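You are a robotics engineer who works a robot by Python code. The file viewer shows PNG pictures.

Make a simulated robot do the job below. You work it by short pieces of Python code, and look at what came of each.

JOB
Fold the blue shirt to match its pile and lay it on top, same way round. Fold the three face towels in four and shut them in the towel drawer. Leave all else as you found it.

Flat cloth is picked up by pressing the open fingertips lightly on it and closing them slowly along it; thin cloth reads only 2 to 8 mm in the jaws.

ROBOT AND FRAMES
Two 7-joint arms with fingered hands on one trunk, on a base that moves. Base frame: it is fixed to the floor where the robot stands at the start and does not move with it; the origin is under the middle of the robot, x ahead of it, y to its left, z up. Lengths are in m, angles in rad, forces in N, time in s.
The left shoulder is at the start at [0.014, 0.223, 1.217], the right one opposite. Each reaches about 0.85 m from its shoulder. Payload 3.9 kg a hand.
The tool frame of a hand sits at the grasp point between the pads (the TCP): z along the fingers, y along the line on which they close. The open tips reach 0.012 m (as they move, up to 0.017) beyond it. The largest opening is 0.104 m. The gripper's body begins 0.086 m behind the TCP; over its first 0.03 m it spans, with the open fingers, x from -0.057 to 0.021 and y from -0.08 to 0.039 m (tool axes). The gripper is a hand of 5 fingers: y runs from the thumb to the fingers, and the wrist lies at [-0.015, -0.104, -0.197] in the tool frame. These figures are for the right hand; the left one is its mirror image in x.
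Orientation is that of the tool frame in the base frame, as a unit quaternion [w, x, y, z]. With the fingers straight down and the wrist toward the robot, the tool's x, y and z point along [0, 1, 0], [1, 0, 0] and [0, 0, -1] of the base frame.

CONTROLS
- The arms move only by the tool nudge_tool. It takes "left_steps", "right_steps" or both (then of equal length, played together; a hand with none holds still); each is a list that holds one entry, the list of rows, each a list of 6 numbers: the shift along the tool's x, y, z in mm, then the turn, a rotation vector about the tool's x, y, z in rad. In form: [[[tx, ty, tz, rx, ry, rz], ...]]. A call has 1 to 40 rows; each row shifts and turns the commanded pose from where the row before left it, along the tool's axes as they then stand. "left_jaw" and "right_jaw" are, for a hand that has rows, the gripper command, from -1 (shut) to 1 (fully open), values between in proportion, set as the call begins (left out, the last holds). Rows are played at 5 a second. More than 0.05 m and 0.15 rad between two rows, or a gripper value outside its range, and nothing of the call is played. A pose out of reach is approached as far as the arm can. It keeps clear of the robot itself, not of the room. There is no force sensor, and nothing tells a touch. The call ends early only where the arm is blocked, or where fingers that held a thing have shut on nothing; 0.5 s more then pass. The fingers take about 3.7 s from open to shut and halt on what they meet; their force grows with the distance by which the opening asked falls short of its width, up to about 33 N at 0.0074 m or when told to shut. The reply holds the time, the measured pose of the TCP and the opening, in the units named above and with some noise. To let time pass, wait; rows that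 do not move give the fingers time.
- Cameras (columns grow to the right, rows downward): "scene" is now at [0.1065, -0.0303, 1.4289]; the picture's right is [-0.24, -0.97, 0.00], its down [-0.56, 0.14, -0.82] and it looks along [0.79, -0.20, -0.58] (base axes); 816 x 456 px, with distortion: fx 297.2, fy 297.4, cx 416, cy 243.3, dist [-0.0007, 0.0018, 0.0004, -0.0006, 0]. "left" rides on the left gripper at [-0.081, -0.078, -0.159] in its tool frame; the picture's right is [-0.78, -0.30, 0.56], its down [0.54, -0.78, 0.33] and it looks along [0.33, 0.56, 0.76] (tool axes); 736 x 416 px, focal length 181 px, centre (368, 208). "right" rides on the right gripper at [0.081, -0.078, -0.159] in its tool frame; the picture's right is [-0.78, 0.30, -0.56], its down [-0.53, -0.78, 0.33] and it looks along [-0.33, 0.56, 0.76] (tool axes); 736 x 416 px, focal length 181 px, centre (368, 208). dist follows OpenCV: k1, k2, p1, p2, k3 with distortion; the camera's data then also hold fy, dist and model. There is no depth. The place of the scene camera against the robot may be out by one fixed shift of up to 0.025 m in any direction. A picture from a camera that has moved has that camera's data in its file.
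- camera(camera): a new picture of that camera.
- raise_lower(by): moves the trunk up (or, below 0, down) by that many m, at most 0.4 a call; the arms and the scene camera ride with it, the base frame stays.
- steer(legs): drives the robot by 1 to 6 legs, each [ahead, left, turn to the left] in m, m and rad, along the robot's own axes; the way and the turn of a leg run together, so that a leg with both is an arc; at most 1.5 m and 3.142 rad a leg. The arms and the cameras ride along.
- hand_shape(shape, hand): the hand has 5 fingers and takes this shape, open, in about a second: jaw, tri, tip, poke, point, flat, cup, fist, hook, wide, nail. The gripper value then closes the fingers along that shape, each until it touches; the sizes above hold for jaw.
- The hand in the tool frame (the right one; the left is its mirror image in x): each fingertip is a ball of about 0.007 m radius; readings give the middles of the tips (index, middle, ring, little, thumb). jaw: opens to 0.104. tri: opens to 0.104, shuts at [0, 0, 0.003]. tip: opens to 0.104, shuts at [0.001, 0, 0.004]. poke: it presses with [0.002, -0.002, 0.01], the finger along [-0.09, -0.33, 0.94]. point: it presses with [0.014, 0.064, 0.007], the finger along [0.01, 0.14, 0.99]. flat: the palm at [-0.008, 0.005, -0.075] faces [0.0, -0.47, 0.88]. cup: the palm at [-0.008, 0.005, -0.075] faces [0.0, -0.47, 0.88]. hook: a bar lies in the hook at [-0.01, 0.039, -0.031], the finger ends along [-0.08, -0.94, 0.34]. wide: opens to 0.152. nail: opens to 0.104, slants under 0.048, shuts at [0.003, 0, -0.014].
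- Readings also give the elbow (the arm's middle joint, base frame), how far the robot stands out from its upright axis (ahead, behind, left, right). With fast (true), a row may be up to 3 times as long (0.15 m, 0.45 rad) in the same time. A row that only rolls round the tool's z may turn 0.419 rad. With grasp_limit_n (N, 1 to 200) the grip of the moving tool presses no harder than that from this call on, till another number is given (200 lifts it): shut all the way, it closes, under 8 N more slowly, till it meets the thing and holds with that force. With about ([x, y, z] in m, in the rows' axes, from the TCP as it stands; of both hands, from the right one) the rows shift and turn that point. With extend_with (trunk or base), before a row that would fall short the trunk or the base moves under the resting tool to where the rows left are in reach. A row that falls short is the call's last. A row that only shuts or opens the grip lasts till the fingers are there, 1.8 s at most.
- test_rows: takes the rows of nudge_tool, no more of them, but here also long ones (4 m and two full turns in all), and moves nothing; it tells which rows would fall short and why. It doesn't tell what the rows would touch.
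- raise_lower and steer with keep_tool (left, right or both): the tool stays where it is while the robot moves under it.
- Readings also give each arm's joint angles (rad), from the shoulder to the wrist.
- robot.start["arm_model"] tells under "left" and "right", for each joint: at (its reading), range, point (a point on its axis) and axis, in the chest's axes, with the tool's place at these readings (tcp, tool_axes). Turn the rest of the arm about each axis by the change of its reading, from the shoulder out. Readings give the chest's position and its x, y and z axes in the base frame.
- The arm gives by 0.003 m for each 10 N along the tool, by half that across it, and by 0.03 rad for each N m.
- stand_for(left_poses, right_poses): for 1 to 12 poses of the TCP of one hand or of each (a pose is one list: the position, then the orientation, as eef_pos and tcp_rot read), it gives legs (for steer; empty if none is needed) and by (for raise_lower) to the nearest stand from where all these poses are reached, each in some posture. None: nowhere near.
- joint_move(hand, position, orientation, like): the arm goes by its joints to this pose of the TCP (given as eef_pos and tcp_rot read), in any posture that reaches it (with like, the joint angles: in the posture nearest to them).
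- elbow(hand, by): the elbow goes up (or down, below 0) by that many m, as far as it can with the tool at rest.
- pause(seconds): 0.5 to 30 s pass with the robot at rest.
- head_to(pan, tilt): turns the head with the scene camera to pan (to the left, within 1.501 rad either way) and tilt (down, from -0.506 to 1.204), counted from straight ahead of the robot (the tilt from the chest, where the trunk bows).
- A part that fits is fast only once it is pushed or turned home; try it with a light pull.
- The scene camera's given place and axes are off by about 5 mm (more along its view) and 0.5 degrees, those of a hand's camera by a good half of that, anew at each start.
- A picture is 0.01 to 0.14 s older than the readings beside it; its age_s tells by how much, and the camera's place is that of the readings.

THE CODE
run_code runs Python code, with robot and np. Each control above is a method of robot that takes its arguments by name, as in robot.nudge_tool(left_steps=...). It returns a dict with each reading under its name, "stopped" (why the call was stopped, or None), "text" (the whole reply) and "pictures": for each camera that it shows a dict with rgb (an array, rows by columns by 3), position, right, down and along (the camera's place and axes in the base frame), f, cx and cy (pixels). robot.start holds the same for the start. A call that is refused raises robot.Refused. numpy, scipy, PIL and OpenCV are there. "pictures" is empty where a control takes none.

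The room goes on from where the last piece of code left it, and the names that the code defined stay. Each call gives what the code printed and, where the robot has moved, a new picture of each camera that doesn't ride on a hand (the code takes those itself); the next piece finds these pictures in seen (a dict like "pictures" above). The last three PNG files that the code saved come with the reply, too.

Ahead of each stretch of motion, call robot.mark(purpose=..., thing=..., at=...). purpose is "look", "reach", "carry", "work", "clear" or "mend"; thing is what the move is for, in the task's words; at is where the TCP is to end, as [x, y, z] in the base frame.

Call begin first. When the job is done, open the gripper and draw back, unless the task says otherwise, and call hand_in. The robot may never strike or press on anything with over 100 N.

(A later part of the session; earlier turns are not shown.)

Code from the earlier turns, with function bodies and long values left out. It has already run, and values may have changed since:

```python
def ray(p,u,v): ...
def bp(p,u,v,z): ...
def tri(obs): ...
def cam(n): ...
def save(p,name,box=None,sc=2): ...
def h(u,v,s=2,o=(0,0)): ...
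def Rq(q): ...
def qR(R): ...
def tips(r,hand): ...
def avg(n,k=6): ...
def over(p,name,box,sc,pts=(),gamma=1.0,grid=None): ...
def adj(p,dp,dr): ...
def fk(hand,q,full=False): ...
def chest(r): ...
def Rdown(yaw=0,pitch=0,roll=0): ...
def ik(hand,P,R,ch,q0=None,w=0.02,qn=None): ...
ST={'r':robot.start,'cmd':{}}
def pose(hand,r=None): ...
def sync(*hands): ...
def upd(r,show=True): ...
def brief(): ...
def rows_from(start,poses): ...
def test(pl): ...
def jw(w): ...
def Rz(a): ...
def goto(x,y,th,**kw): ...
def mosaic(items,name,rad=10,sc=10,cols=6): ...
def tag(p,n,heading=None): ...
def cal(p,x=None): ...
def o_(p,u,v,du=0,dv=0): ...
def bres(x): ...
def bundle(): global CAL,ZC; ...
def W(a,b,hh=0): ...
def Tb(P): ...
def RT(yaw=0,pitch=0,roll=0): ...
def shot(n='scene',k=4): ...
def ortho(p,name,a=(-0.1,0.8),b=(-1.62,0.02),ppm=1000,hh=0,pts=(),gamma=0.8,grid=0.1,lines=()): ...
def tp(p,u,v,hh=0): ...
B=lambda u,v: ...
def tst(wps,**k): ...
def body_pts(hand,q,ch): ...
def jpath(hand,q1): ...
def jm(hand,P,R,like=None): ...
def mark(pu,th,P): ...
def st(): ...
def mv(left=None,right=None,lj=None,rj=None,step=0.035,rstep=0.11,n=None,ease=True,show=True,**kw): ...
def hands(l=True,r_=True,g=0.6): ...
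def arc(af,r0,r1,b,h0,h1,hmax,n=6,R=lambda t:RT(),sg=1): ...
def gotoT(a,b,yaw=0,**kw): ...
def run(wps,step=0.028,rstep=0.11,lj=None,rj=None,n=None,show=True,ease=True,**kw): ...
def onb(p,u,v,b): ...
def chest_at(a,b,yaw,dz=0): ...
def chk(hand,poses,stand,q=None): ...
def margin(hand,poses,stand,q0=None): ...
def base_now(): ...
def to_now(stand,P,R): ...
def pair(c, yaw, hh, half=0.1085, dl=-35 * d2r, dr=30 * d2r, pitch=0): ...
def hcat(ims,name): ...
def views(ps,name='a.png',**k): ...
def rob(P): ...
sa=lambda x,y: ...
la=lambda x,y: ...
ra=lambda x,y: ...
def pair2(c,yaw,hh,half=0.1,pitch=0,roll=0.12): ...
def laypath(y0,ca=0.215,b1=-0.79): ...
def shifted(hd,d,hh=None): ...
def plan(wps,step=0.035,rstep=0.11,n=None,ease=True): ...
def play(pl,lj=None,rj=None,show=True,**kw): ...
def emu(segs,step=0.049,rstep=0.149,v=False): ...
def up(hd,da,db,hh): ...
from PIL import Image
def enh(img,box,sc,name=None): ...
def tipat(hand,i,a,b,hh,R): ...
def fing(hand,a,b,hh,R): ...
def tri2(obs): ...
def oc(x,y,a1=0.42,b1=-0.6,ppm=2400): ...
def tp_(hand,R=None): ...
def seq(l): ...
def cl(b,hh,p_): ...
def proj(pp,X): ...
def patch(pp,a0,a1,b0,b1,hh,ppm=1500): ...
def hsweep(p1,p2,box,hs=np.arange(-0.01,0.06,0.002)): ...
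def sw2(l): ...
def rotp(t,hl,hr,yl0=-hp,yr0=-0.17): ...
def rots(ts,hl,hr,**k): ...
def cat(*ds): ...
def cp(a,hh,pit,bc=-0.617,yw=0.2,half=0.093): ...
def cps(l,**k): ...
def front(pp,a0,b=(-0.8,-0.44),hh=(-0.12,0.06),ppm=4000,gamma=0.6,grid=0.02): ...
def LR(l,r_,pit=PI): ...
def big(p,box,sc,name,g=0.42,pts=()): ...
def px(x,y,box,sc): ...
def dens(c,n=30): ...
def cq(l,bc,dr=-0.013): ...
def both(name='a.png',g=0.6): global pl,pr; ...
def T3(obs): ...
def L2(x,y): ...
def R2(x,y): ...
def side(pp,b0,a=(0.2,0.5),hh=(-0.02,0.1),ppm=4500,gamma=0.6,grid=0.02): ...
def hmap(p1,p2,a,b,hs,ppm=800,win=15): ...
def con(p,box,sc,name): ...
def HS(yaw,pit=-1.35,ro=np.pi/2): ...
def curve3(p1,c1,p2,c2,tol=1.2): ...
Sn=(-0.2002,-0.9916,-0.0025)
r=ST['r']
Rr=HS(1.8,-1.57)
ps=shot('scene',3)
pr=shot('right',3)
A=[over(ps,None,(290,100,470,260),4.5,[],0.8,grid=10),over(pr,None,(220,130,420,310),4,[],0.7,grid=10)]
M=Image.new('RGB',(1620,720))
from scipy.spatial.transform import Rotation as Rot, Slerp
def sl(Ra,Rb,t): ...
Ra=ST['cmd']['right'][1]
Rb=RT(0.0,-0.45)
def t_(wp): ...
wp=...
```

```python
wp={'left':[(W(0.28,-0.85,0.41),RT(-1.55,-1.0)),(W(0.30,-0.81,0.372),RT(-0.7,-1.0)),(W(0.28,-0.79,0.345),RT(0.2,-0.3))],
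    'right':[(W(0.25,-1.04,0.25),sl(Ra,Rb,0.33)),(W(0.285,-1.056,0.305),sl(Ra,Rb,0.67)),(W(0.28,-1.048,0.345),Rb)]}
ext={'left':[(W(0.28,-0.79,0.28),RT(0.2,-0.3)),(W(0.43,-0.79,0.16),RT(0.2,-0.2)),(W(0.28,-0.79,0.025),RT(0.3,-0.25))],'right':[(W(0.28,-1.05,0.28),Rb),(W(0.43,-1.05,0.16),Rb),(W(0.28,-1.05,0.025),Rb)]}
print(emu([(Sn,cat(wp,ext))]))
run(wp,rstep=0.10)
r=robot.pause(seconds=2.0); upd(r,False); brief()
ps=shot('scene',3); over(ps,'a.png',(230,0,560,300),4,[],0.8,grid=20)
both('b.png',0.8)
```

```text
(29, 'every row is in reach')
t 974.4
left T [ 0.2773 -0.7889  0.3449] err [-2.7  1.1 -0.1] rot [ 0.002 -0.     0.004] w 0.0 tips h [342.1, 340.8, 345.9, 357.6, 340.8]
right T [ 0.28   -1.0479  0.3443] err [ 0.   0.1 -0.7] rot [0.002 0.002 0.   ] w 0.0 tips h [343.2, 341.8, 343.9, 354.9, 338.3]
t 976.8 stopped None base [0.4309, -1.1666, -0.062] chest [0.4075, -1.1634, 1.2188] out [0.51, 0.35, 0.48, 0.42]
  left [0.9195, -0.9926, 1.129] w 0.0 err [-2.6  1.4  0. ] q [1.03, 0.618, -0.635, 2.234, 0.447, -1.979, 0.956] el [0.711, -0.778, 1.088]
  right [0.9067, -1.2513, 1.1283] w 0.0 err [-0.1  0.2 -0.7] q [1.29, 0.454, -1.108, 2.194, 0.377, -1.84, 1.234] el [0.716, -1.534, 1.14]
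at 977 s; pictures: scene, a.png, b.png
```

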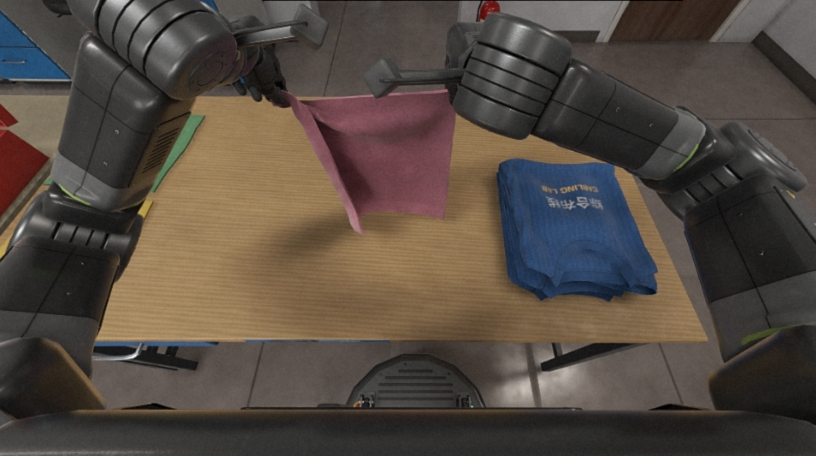

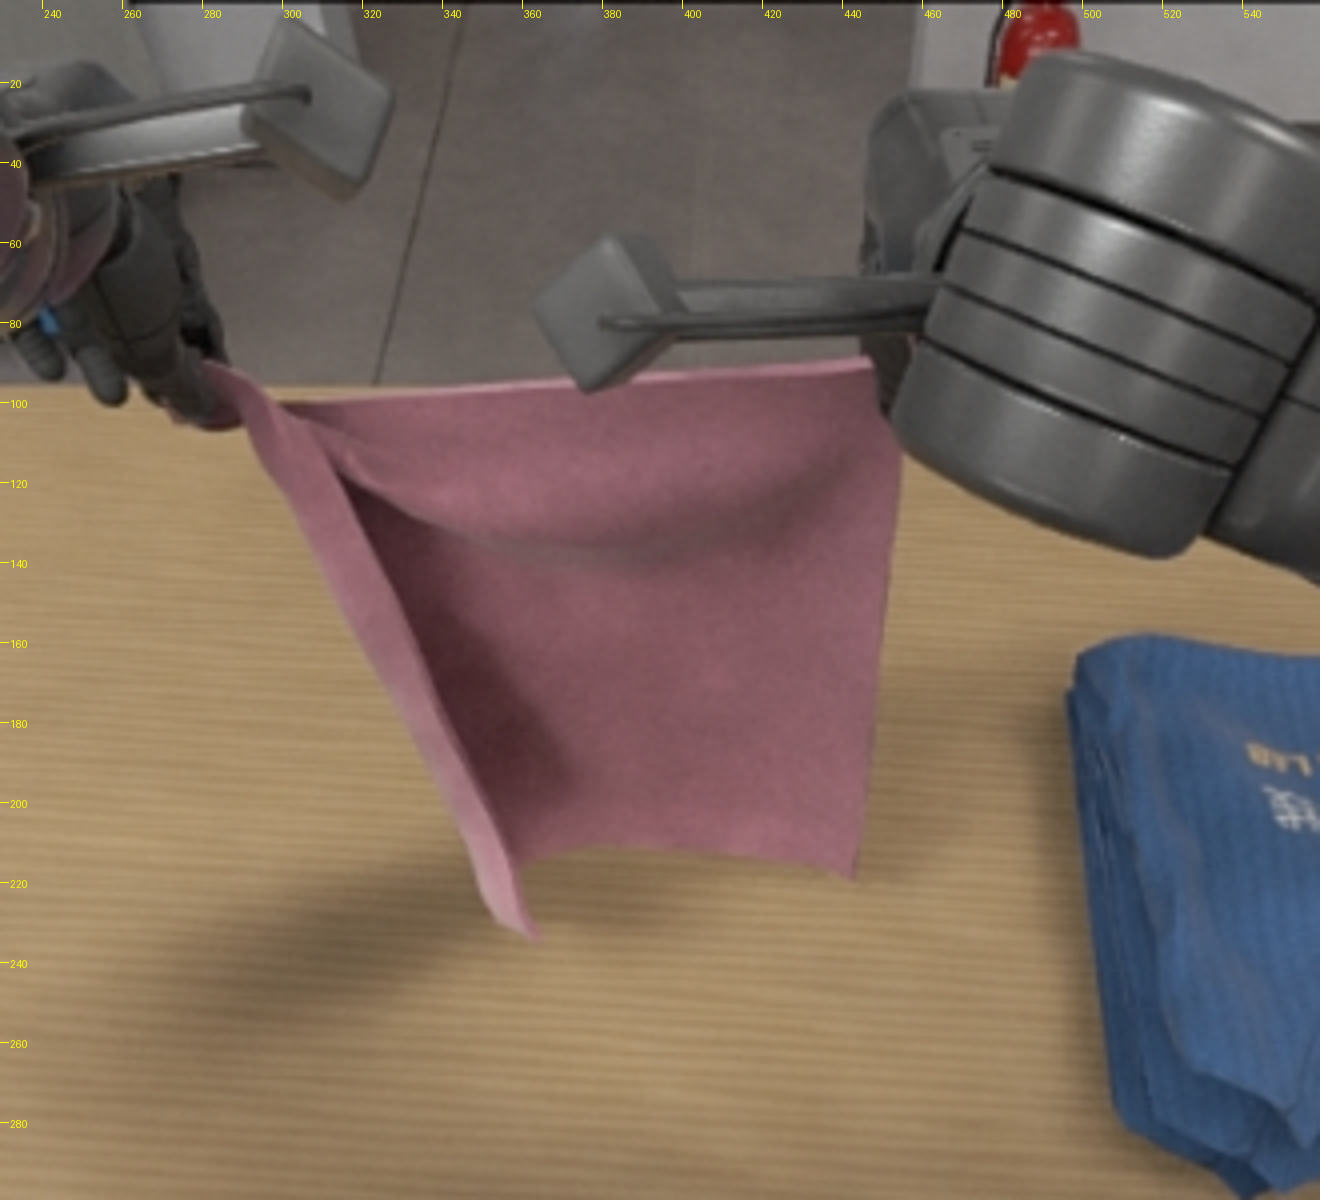

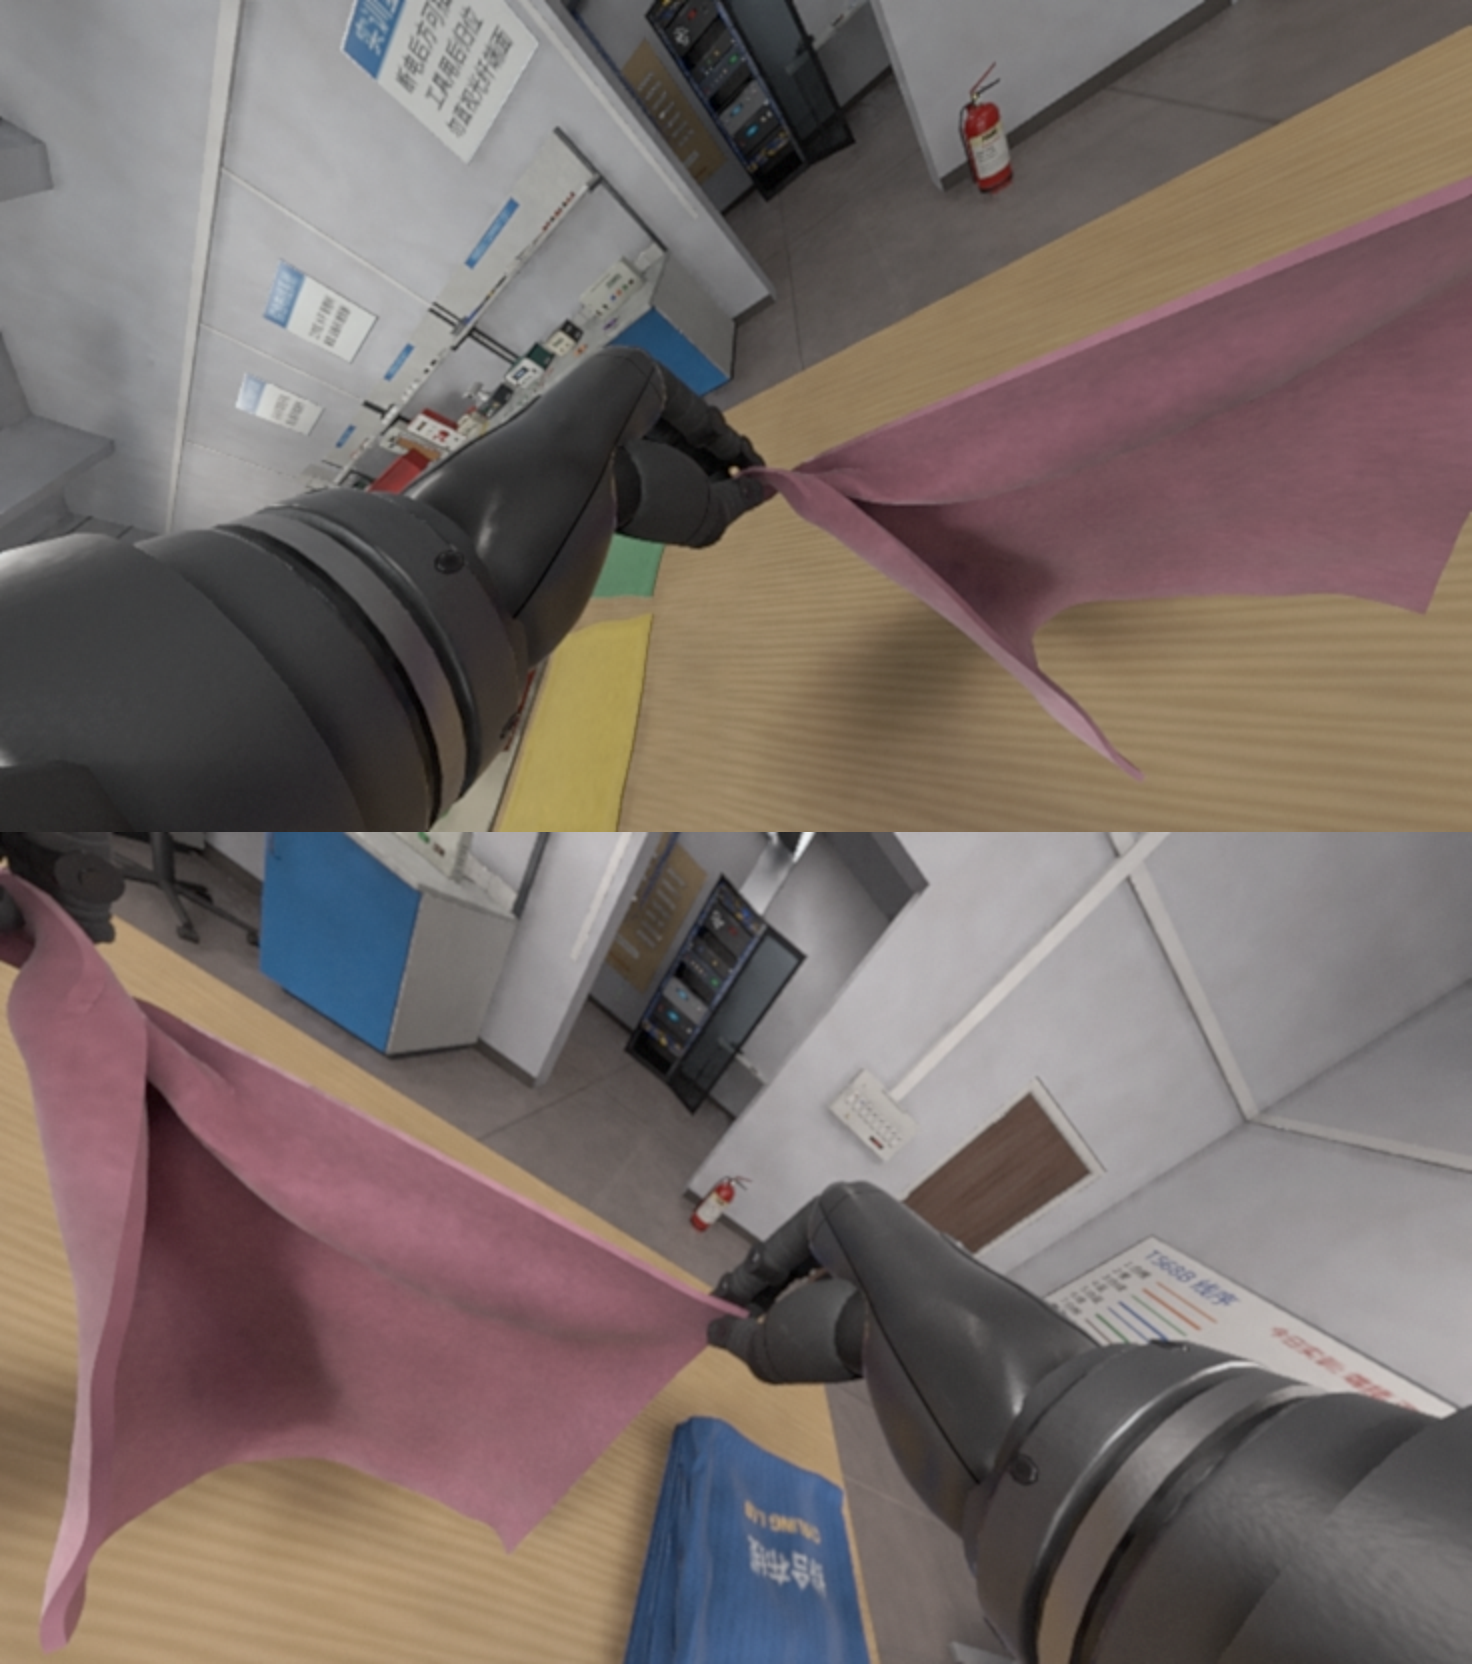

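```python
print('C',T3([(ps,443,219),L2(1425,611),R2(512,1552)])); print('D',T3([(ps,364.5,234),L2(1143,777),R2(55,1648)]))
wp={'left':[(W(0.285,-0.79,0.345),RT(-0.5,-0.8)),(W(0.285,-0.79,0.345),RT(-1.2,-0.9)),(W(0.285,-0.79,0.345),RT(-1.8,-0.8))]}
print(t_(wp))
for p_ in (-0.8,-0.4,0):
    w2=cat(wp,{'left':[(W(0.285,-0.79,0.345),RT(-1.9,p_))]}); print(p_,t_(w2))
```

```text
C (array([ 0.243, -1.052,  0.07 ]), [[0.2, -0.0], [0.2, 0.2], [-0.2, -0.2]])
D (array([ 0.169, -0.895,  0.129]), [[0.3, -0.0], [-0.3, 0.7], [1.1, -1.0]])
(24, 'every row is in reach')
-0.8 (25, 'every row is in reach')
-0.4 (28, 'every row is in reach')
0 (32, 'every row is in reach')
at 977 s; pictures: scene
```

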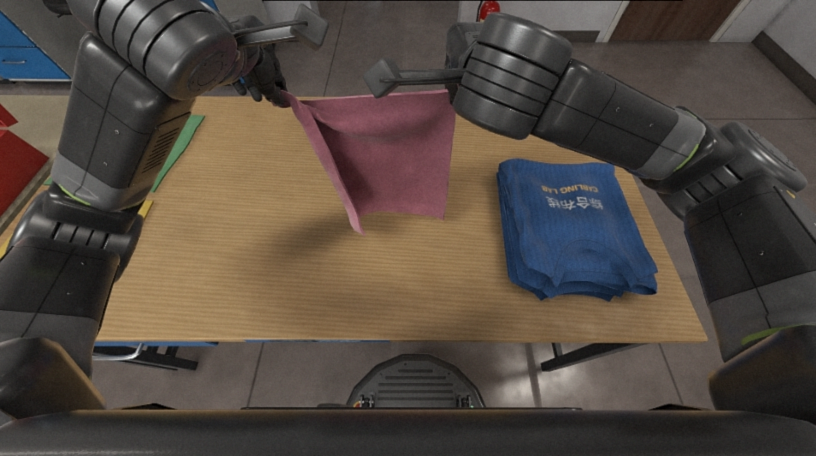

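```python
wp={'left':[(W(0.287,-0.794,0.345),RT(-0.5,-0.8)),(W(0.29,-0.80,0.345),RT(-1.2,-0.9)),(W(0.295,-0.805,0.345),RT(-1.8,-0.8))]}
run(wp)
r=robot.pause(seconds=1.5); upd(r,False)
ps=shot('scene',3); over(ps,'a.png',(200,0,530,300),4,[],0.8,grid=20)
both('b.png',0.8)
```

```text
t 982.3
left T [ 0.2925 -0.8027  0.3456] err [-2.5  2.3  0.6] rot [ 0.001 -0.002 -0.   ] w 0.0 tips h [346.5, 343.0, 345.9, 355.6, 339.5]
right T [ 0.2798 -1.0474  0.3444] err [-0.2  0.6 -0.6] rot [0.001 0.002 0.003] w 0.0 tips h [343.3, 342.0, 344.0, 355.1, 338.4]
at 984 s; pictures: scene, a.png, b.png
```

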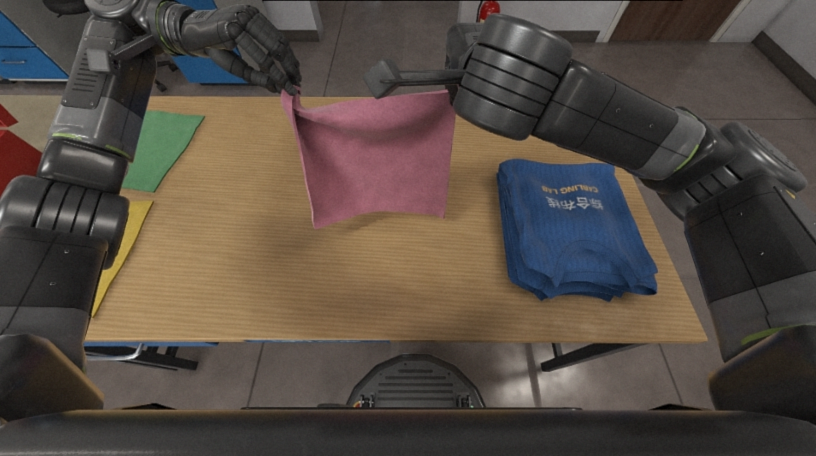

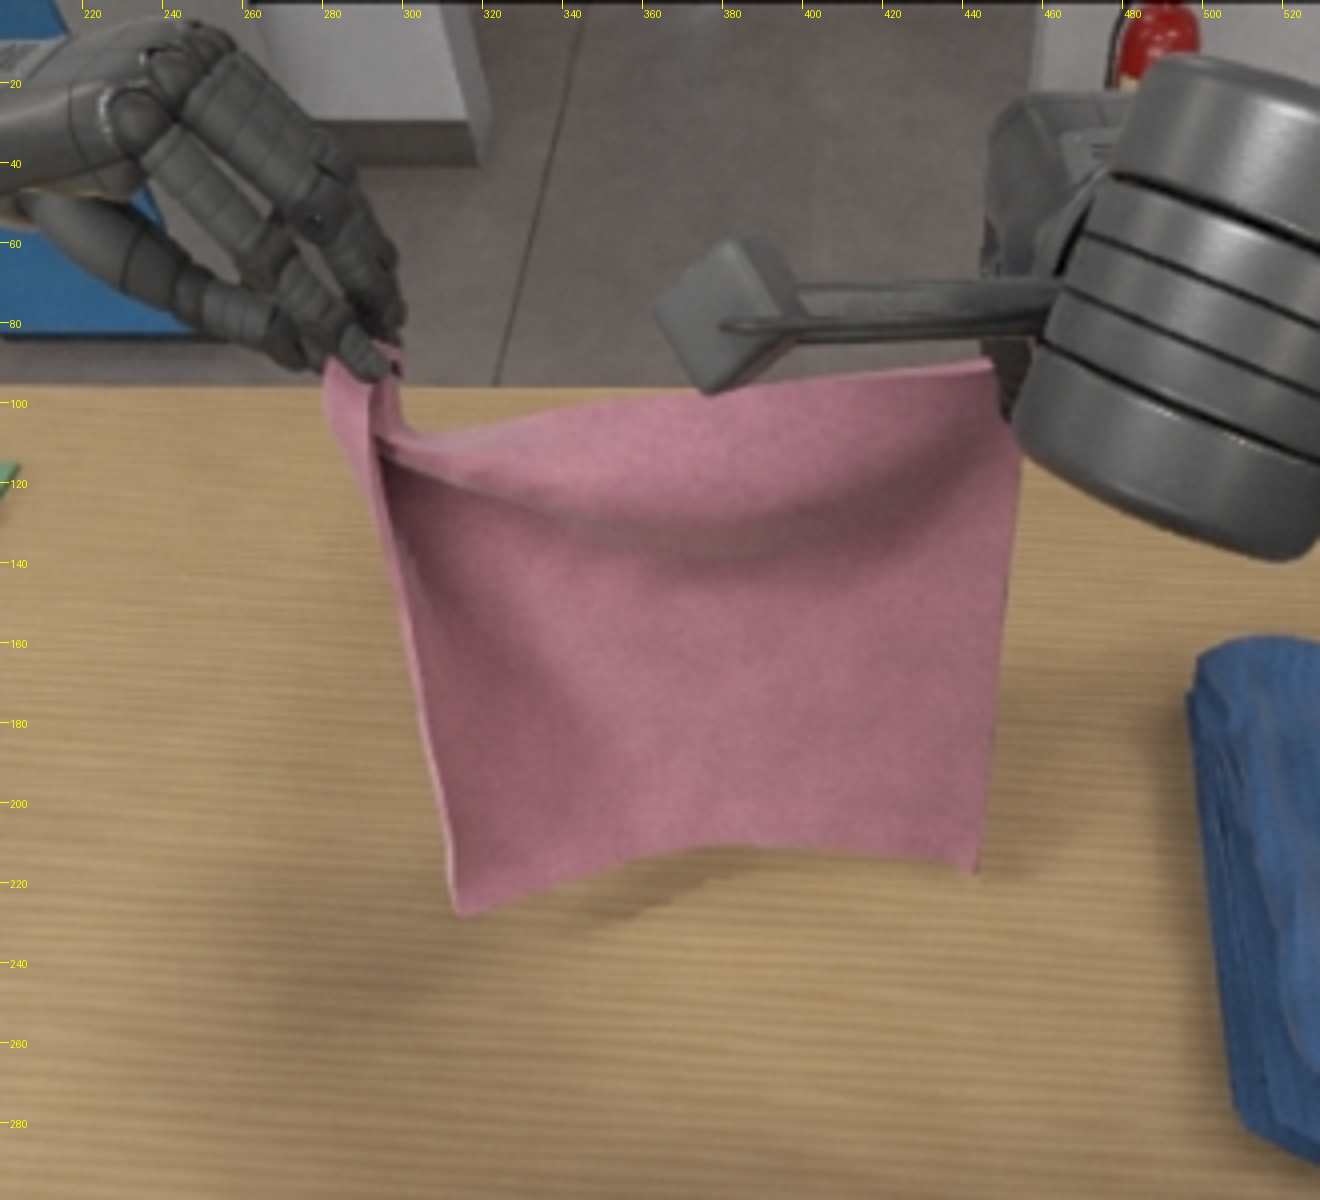

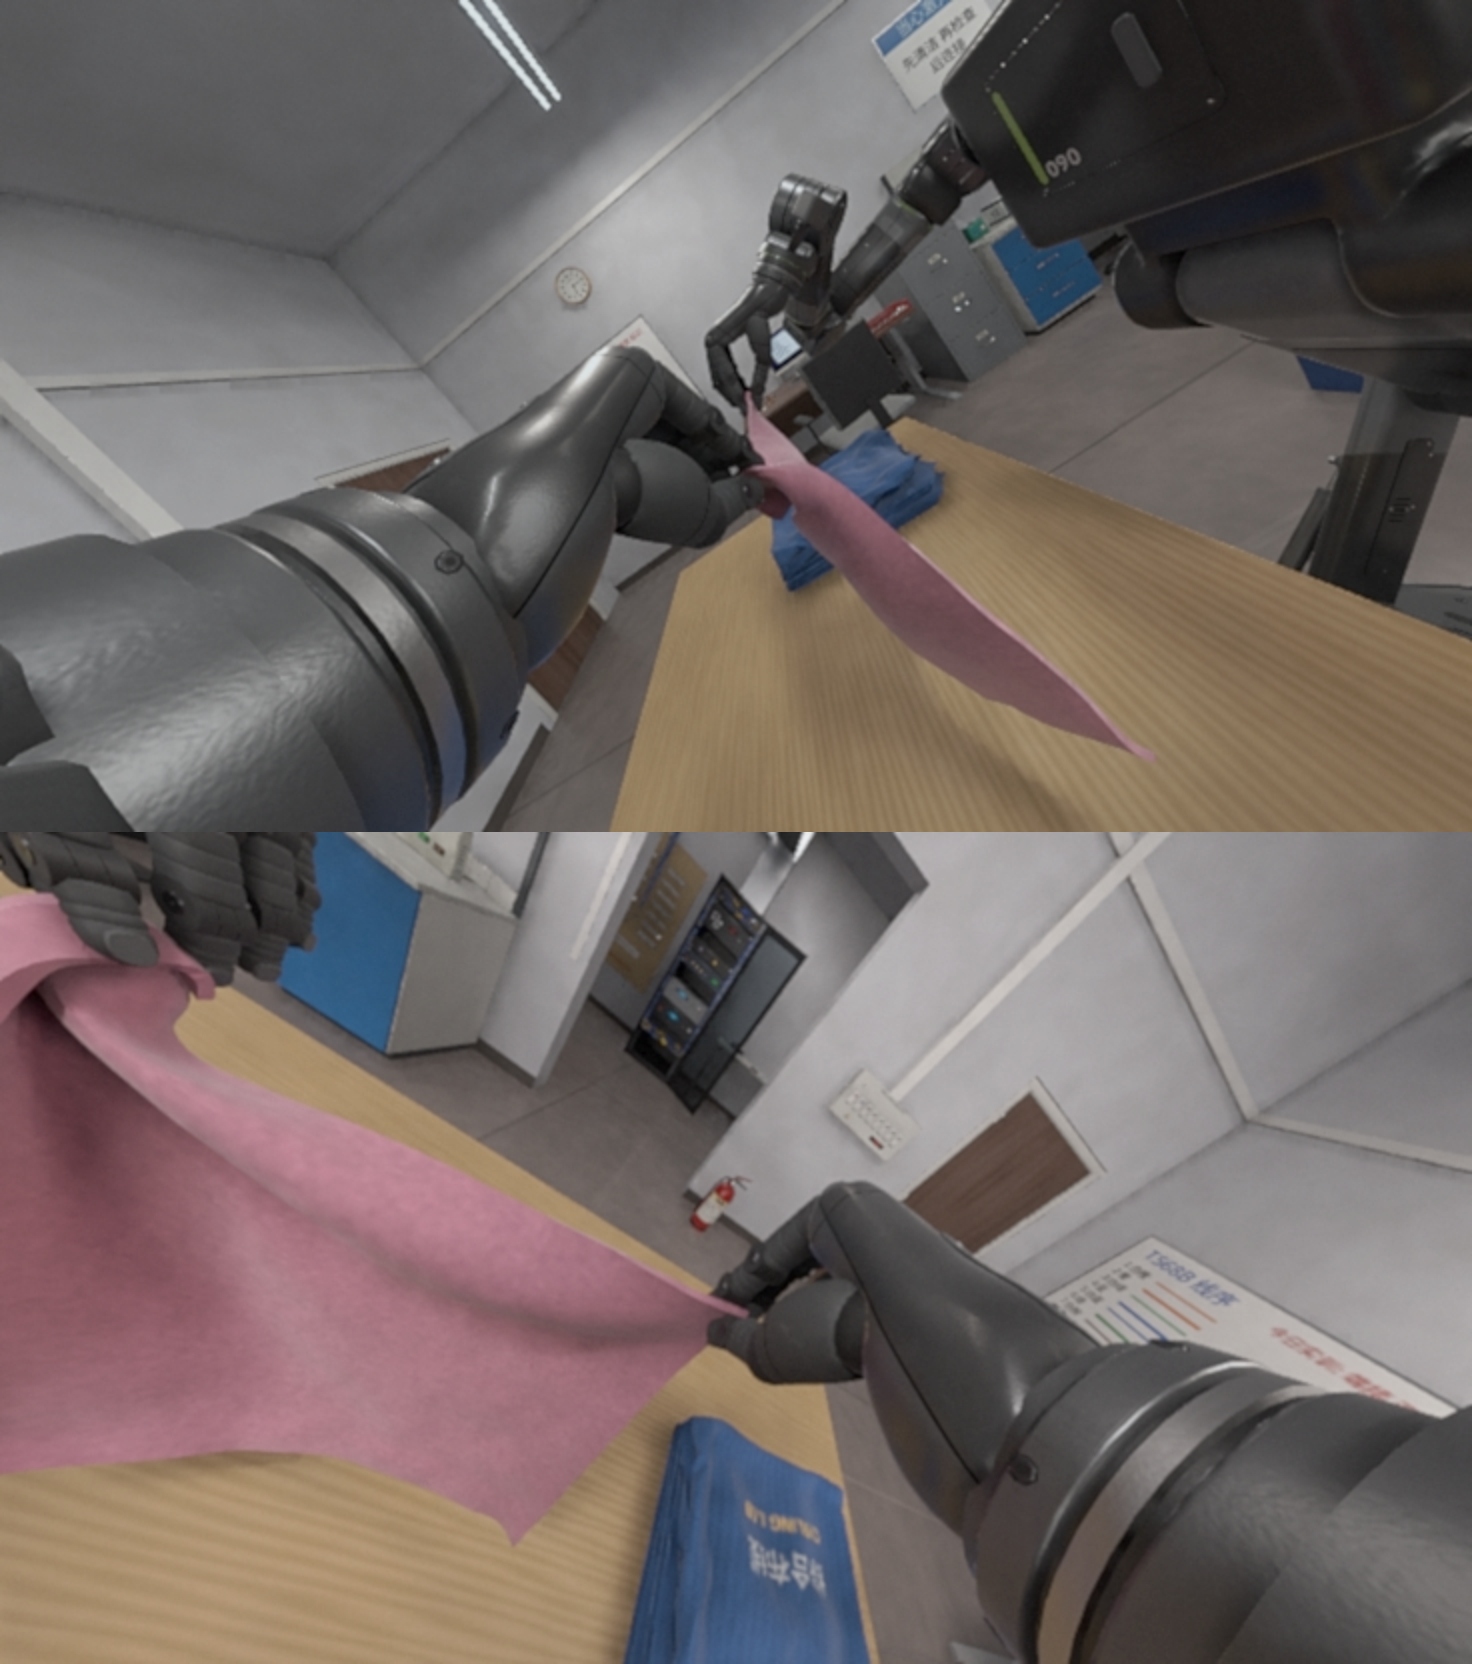

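```python
print('C',T3([(ps,443.5,218.5),R2(515,1546)])); print('D',T3([(ps,314.5,228),L2(1155,760)]))
def layp(a0,ly=-1.8,lp=-0.8):
    L=[(a0+0.01,0.325),(a0+0.02,0.28),(a0+0.11,0.20),(a0+0.21,0.11),(a0+0.275,0.045)]
    rp=[0.0,0.1,0.15,0.2,0.2]
    return {'left':[(W(a+0.012,-0.803,hh),RT(ly,lp)) for a,hh in L],'right':[(W(a,-1.05,hh),RT(0,p)) for (a,hh),p in zip(L,rp)]}
for a0 in(0.09,0.11,0.13,0.15):
    for ly,lp in((-1.8,-0.8),(-1.8,-1.0)):
        print(a0,ly,lp,emu([(Sn,layp(a0,ly,lp))]))
```

```text
C (array([ 0.248, -1.053,  0.066]), [[0.1, -0.0], [-0.2, 0.1]])
D (array([ 0.204, -0.782,  0.095]), [[-0.2, 0.2], [-0.8, -0.2]])
0.09 -1.8 -0.8 (12, 'left hand would fall short: row 10, 11, 12 (row 10: the arm is stretched; short by 0.005 m and 0.0 rad; the last pose is in reach with the trunk moved by -0.25 m')
0.09 -1.8 -1.0 (12, 'left hand would fall short: row 10, 11, 12 (row 10: joint 6 at its end (1 is at the shoulder); short by 0.029 m and 0.0 rad; the last pose is in reach with the trunk moved by -0.25 m')
0.11 -1.8 -0.8 (12, 'left hand would fall short: row 10, 11, 12 (row 10: the arm is stretched; short by 0.026 m and 0.0 rad; the last pose is in reach with the trunk moved by -0.25 m')
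0.11 -1.8 -1.0 (12, 'left hand would fall short: row 9, 10, 11, 12 (row 9: joint 6 at its end (1 is at the shoulder); short by 0.003 m and 0.0 rad; the last pose is in reach with the trunk moved by -0.3 m')
0.13 -1.8 -0.8 (12, 'left hand would fall short: row 9, 10, 11, 12 (row 9: the arm is stretched; short by 0.003 m and 0.0 rad; the last pose is in reach with the trunk moved by -0.3 m')
0.13 -1.8 -1.0 (12, 'left hand would fall short: row 9, 10, 11, 12 (row 9: joint 6 at its end (1 is at the shoulder); short by 0.027 m and 0.0 rad; the last pose is in reach with the trunk moved by -0.3 m')
0.15 -1.8 -0.8 (12, 'left hand would fall short: row 9, 10, 11, 12 (row 9: the arm is stretched; short by 0.023 m and 0.0 rad; the last pose is in reach with the trunk moved by -0.25 m')
0.15 -1.8 -1.0 (12, 'left hand would fall short: row 9, 10, 11, 12 (row 9: joint 6 at its end (1 is at the shoulder); short by 0.045 m and 0.0 rad; the last pose is in reach with the trunk moved by -0.25 m')
at 984 s; pictures: scene
```

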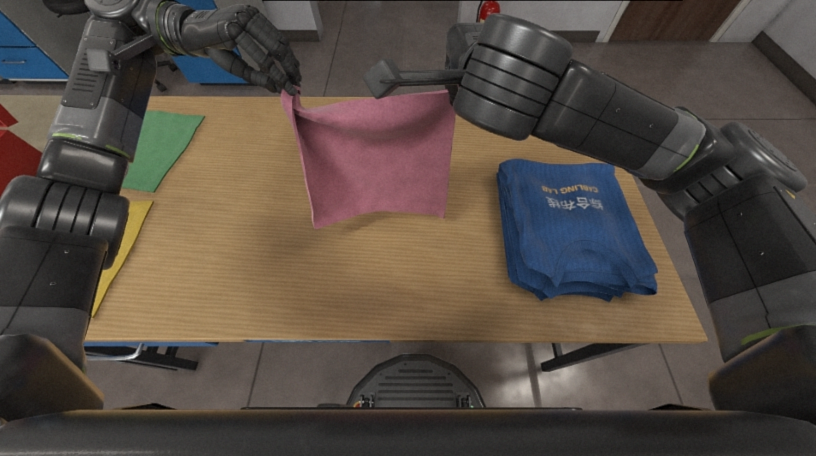

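```python
def layp(a0,ly,lp):
    L=[(a0+0.01,0.325),(a0+0.02,0.28),(a0+0.11,0.20),(a0+0.21,0.11),(a0+0.275,0.05)]
    rp=[0.0,0.1,0.15,0.2,0.2]; f=[0,0,0.15,0.7,1]
    return {'left':[(W(a+0.012,-0.803,hh),RT(-1.8+(ly+1.8)*k,-0.8+(lp+0.8)*k)) for (a,hh),k in zip(L,f)],'right':[(W(a,-1.05,hh),RT(0,p)) for (a,hh),p in zip(L,rp)]}
for a0 in(0.07,0.09):
    for ly,lp in((-1.8,-0.5),(-1.6,-0.8),(-1.5,-0.6),(-1.35,-0.8)):
        print(a0,ly,lp,emu([(Sn,layp(a0,ly,lp))]))
```

```text
0.07 -1.8 -0.5 (13, 'left hand would fall short: row 13 (row 13: the arm is stretched; short by 0.043 m and 0.035 rad; the last pose is in reach with the trunk moved by -0.15 m | right hand would fall short: row 3, 4 (row 3: joint 4, 6 at its end (1 is at the shoulder); short by 0.012 m and 0.017 rad; another posture of the arm reaches the last pose')
0.07 -1.6 -0.8 (13, 'left hand would fall short: row 13 (row 13: the arm is stretched; short by 0.047 m and 0.035 rad; the last pose is in reach with the trunk moved by -0.15 m | right hand would fall short: row 3, 4 (row 3: joint 4, 6 at its end (1 is at the shoulder); short by 0.012 m and 0.017 rad; another posture of the arm reaches the last pose')
0.07 -1.5 -0.6 (13, 'right hand would fall short: row 3, 4 (row 3: joint 4, 6 at its end (1 is at the shoulder); short by 0.012 m and 0.017 rad; another posture of the arm reaches the last pose')
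0.07 -1.35 -0.8 (13, 'right hand would fall short: row 3, 4 (row 3: joint 4, 6 at its end (1 is at the shoulder); short by 0.012 m and 0.017 rad; another posture of the arm reaches the last pose')
0.09 -1.8 -0.5 (12, 'left hand would fall short: row 11, 12 (row 11: the arm is stretched; short by 0.018 m and 0.017 rad; the last pose is in reach with the trunk moved by -0.2 m')
0.09 -1.6 -0.8 (12, 'left hand would fall short: row 11, 12 (row 11: the arm is stretched; short by 0.02 m and 0.017 rad; the last pose is in reach with the trunk moved by -0.2 m')
0.09 -1.5 -0.6 (12, 'left hand would fall short: row 12 (row 12: the arm is stretched; short by 0.022 m and 0.017 rad; the last pose is in reach with the trunk moved by -0.15 m')
0.09 -1.35 -0.8 (12, 'left hand would fall short: row 12 (row 12: the arm is stretched; short by 0.015 m and 0.017 rad; the last pose is in reach with the trunk moved by -0.1 m')
at 984 s; pictures: scene
```

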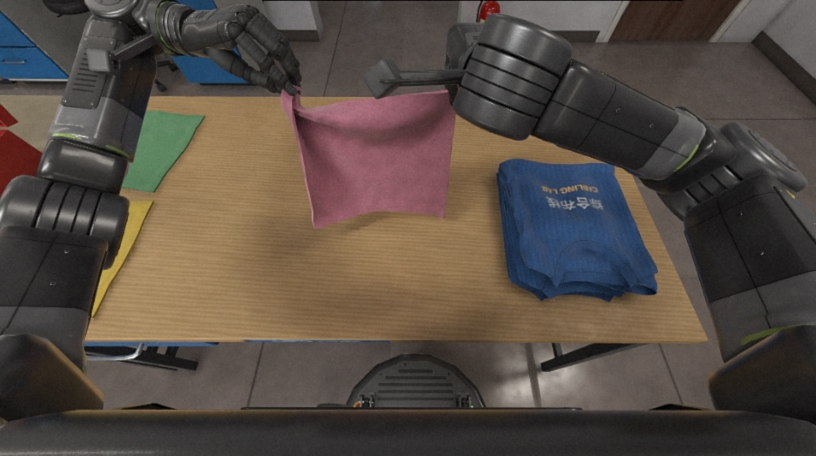

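```python
def lp_(L): return {'left':[(W(a+0.012,-0.803,hh),RT(ly,lp)) for a,hh,ly,lp,rp in L],'right':[(W(a,-1.05,hh),RT(0,rp)) for a,hh,ly,lp,rp in L]}
w1=lp_([(0.115,0.33,-1.8,-0.8,0.0)])
w2=lp_([(0.12,0.29,-1.8,-0.8,0.05),(0.15,0.25,-1.8,-0.8,0.1),(0.23,0.18,-1.75,-0.8,0.15),(0.315,0.11,-1.7,-0.75,0.2)])
print(t_(cat(w1,w2)))
mark('work','pink face towel',W(0.385,-0.93,0.04))
run(w1,step=0.02,show=False)
run(w2,step=0.018)
ps=shot('scene',3); ortho(ps,'a.png',a=(-0.02,0.5),b=(-1.2,-0.65),ppm=1800,hh=0.0,grid=0.05)
```

```text
(19, 'every row is in reach')
t 992.7
left T [ 0.3246 -0.801   0.1114] err [-2.4  2.   1.4] rot [ 0.003 -0.007 -0.003] w 0.0 tips h [111.1, 108.6, 111.9, 122.0, 105.4]
right T [ 0.3144 -1.0504  0.1092] err [-0.6 -0.4 -0.8] rot [-0.003 -0.001 -0.003] w 0.0 tips h [103.0, 104.6, 108.6, 120.5, 106.8]
at 994 s; pictures: scene, a.png
```

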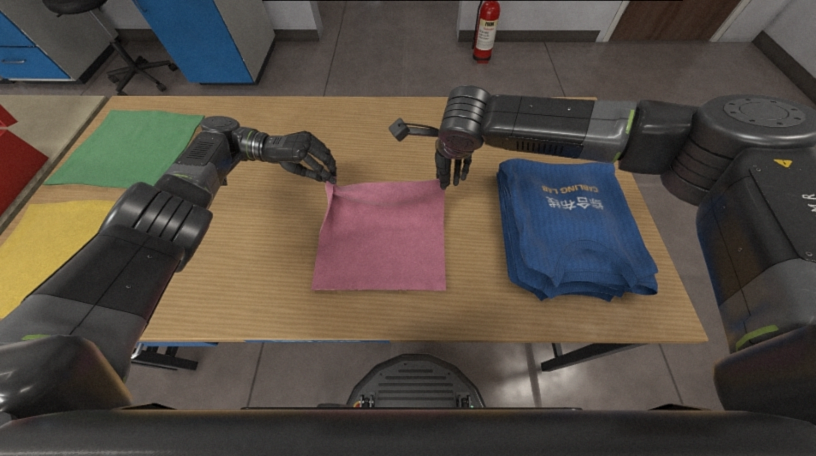

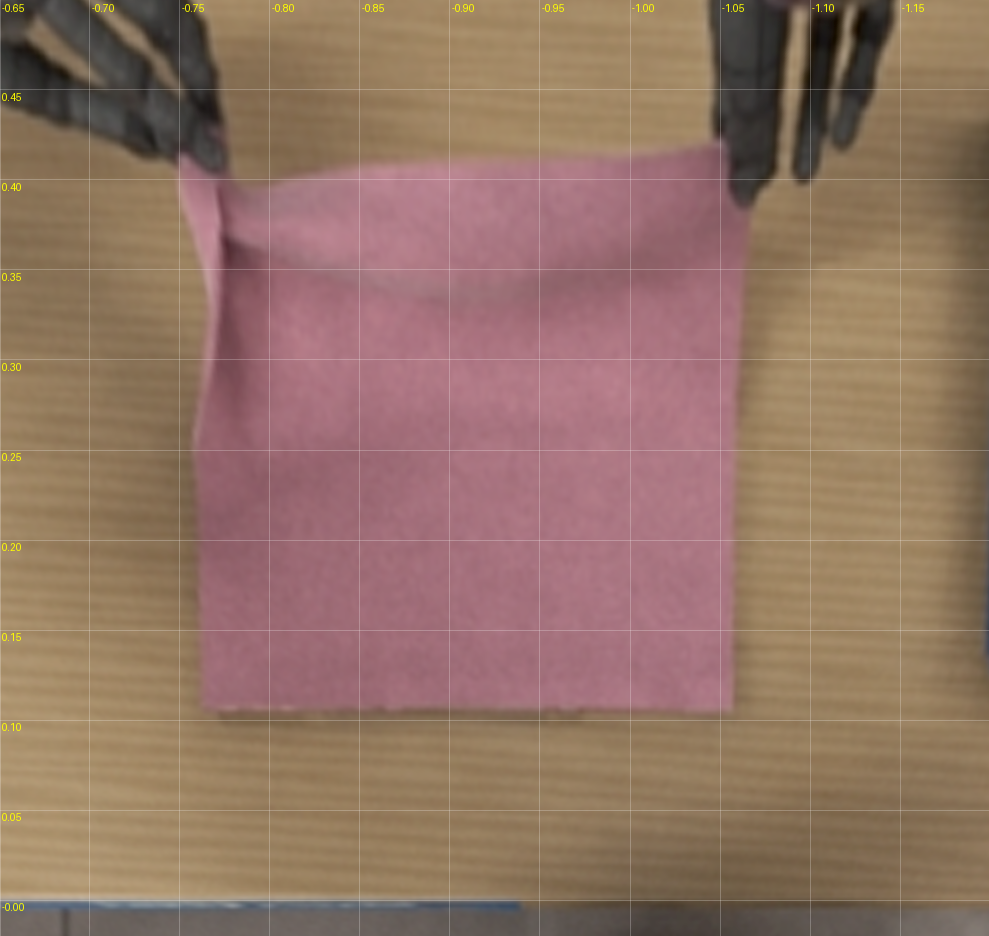

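```python
run({'left':[(W(0.335,-0.792,0.065),RT(-1.6,-0.7))],'right':[(W(0.335,-1.05,0.065),RT(0,0.2))]},step=0.018,show=False)
gotoT(-0.165,-0.99,0); sync(); st()
w={'left':[(W(0.378,-0.785,0.035),RT(-1.55,-0.6))],'right':[(W(0.385,-1.048,0.03),RT(0,0.2))]}
print(t_(w))
run(w,step=0.015)
mark('clear','pink face towel',W(0.40,-0.76,0.08))
run({'left':[(W(0.378,-0.783,0.04),RT(-1.55,-0.6))]},n=5,lj=0.042,ease=False,show=False)
run({'left':[(W(0.385,-0.77,0.075),RT(-1.2,-0.45)),(W(0.38,-0.77,0.09),RT(-0.5,-0.15))]},step=0.02)
ps=shot('scene',3); ortho(ps,'a.png',a=(-0.02,0.5),b=(-1.2,-0.65),ppm=1800,hh=0.0,grid=0.05); hands()
```

```text
t 996.7 stopped None base [0.4665, -1.1662, -0.06] chest [0.4441, -1.1639, 1.2189] out [0.6, 0.34, 0.45, 0.4]
  left [1.0074, -0.997, 0.8504] w 0.0 err [0. 0. 0.] q [1.084, 0.305, -0.712, 0.037, 2.075, -1.765, -2.098] el [0.783, -0.875, 1.08]
  right [0.9961, -1.2559, 0.848] w 0.0 err [0. 0. 0.] q [1.353, 0.377, -1.719, 1.433, 0.941, -1.14, 1.25] el [0.764, -1.509, 1.144]
robot T [-0.1646 -0.989 ] -0.0005000000000000004
left T [ 0.3653 -0.788   0.0664] err [0. 0. 0.] rot [0. 0. 0.] w 0.0 tips h [66.6, 63.4, 66.8, 77.1, 60.6]
right T [ 0.3694 -1.0471  0.064 ] err [0. 0. 0.] rot [0. 0. 0.] w 0.0 tips h [57.8, 59.4, 63.4, 75.2, 61.6]
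(3, 'left hand would fall short: row 2 (row 2: the arm is stretched; short by 0.013 m and 0.035 rad; the last pose is in reach with the trunk moved by -0.1 m')
NOT RUN: left hand would fall short: row 2 (row 2: joint 4 at its end (1 is at the shoulder); short by 0.008 m and 0.017 rad; the last pose is in reach with the trunk moved by -0.1 m; with extend_with the robot looks for a place from which the rows are in reach)
Traceback (most recent call last):
  File "code191", line 5, in <module>
    run(w,step=0.015)
    ~~~^^^^^^^^^^^^^^
  File "code29", line 6, in run
    print('NOT RUN:',' | '.join(l for l in rr['text'].split('\n') if 'fingertips at' not in l)); raise RuntimeError('out of reach')
                                                                                                 ^^^^^^^^^^^^^^^^^^^^^^^^^^^^^^^^^^
RuntimeError: out of reach
at 997 s; pictures: scene
```

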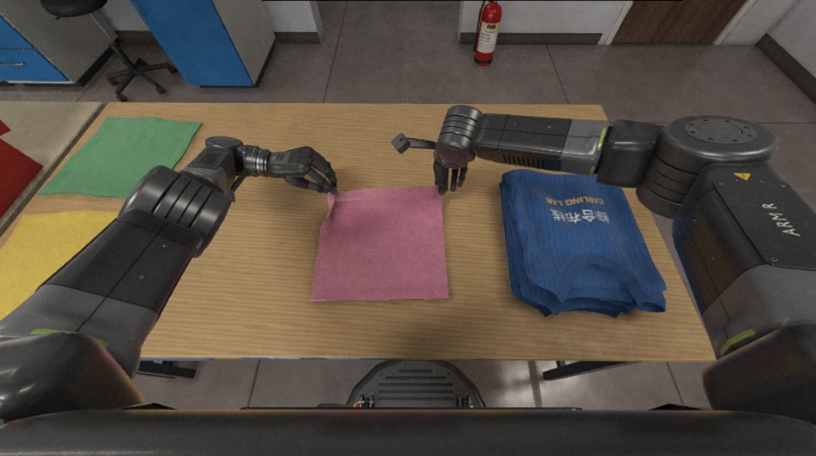

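```python
w={'left':[(W(0.372,-0.786,0.045),RT(-1.35,-0.5))],'right':[(W(0.385,-1.048,0.035),RT(0,0.2))]}
print(t_(w))
run(w,step=0.015)
mark('clear','pink face towel',W(0.38,-0.77,0.09))
run({'left':[(W(0.372,-0.784,0.05),RT(-1.35,-0.5))]},n=5,lj=0.042,ease=False,show=False)
run({'left':[(W(0.378,-0.772,0.08),RT(-1.05,-0.4)),(W(0.38,-0.77,0.09),RT(-0.4,-0.12))]},step=0.02)
brief()
ps=shot('scene',3); ortho(ps,'a.png',a=(-0.02,0.5),b=(-1.2,-0.65),ppm=1800,hh=0.0,grid=0.05); hands()
```

```text
(5, 'every row is in reach')
t 998.3
left T [ 0.3705 -0.7865  0.0459] err [-1.5 -0.5  0.9] rot [-0.    -0.004  0.001] w 0.0 tips h [44.5, 42.3, 46.7, 57.9, 40.7]
right T [ 0.3849 -1.0476  0.0355] err [-0.1  0.4  0.5] rot [-0.003 -0.002  0.002] w 0.0 tips h [29.3, 30.9, 34.9, 46.7, 33.1]
t 1003.3
left T [ 0.3785 -0.7699  0.0909] err [-1.5  0.1  0.9] rot [-0.001  0.001  0.003] w 0.0411 tips h [90.2, 90.0, 93.9, 106.2, 84.0]
right T [ 0.3847 -1.0478  0.0354] err [-0.3  0.2  0.4] rot [-0.004 -0.003  0.002] w 0.0 tips h [29.2, 30.9, 34.8, 46.7, 33.0]
t 1003.3 stopped None base [0.4664, -1.1662, -0.06] chest [0.4426, -1.1635, 1.2192] out [0.61, 0.35, 0.53, 0.38]
  left [1.0217, -0.9797, 0.8749] w 0.0411 err [-1.4  0.2  0.9] q [0.705, 0.794, -0.826, 1.684, 0.799, -0.918, 0.3] el [0.669, -0.73, 1.043]
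  right [1.0113, -1.2575, 0.8194] w 0.0 err [-0.3  0.2  0.4] q [1.302, 0.33, -1.723, 1.3, 0.93, -1.07, 1.197] el [0.765, -1.494, 1.128]
at 1003 s; pictures: scene, a.png, h.png
```

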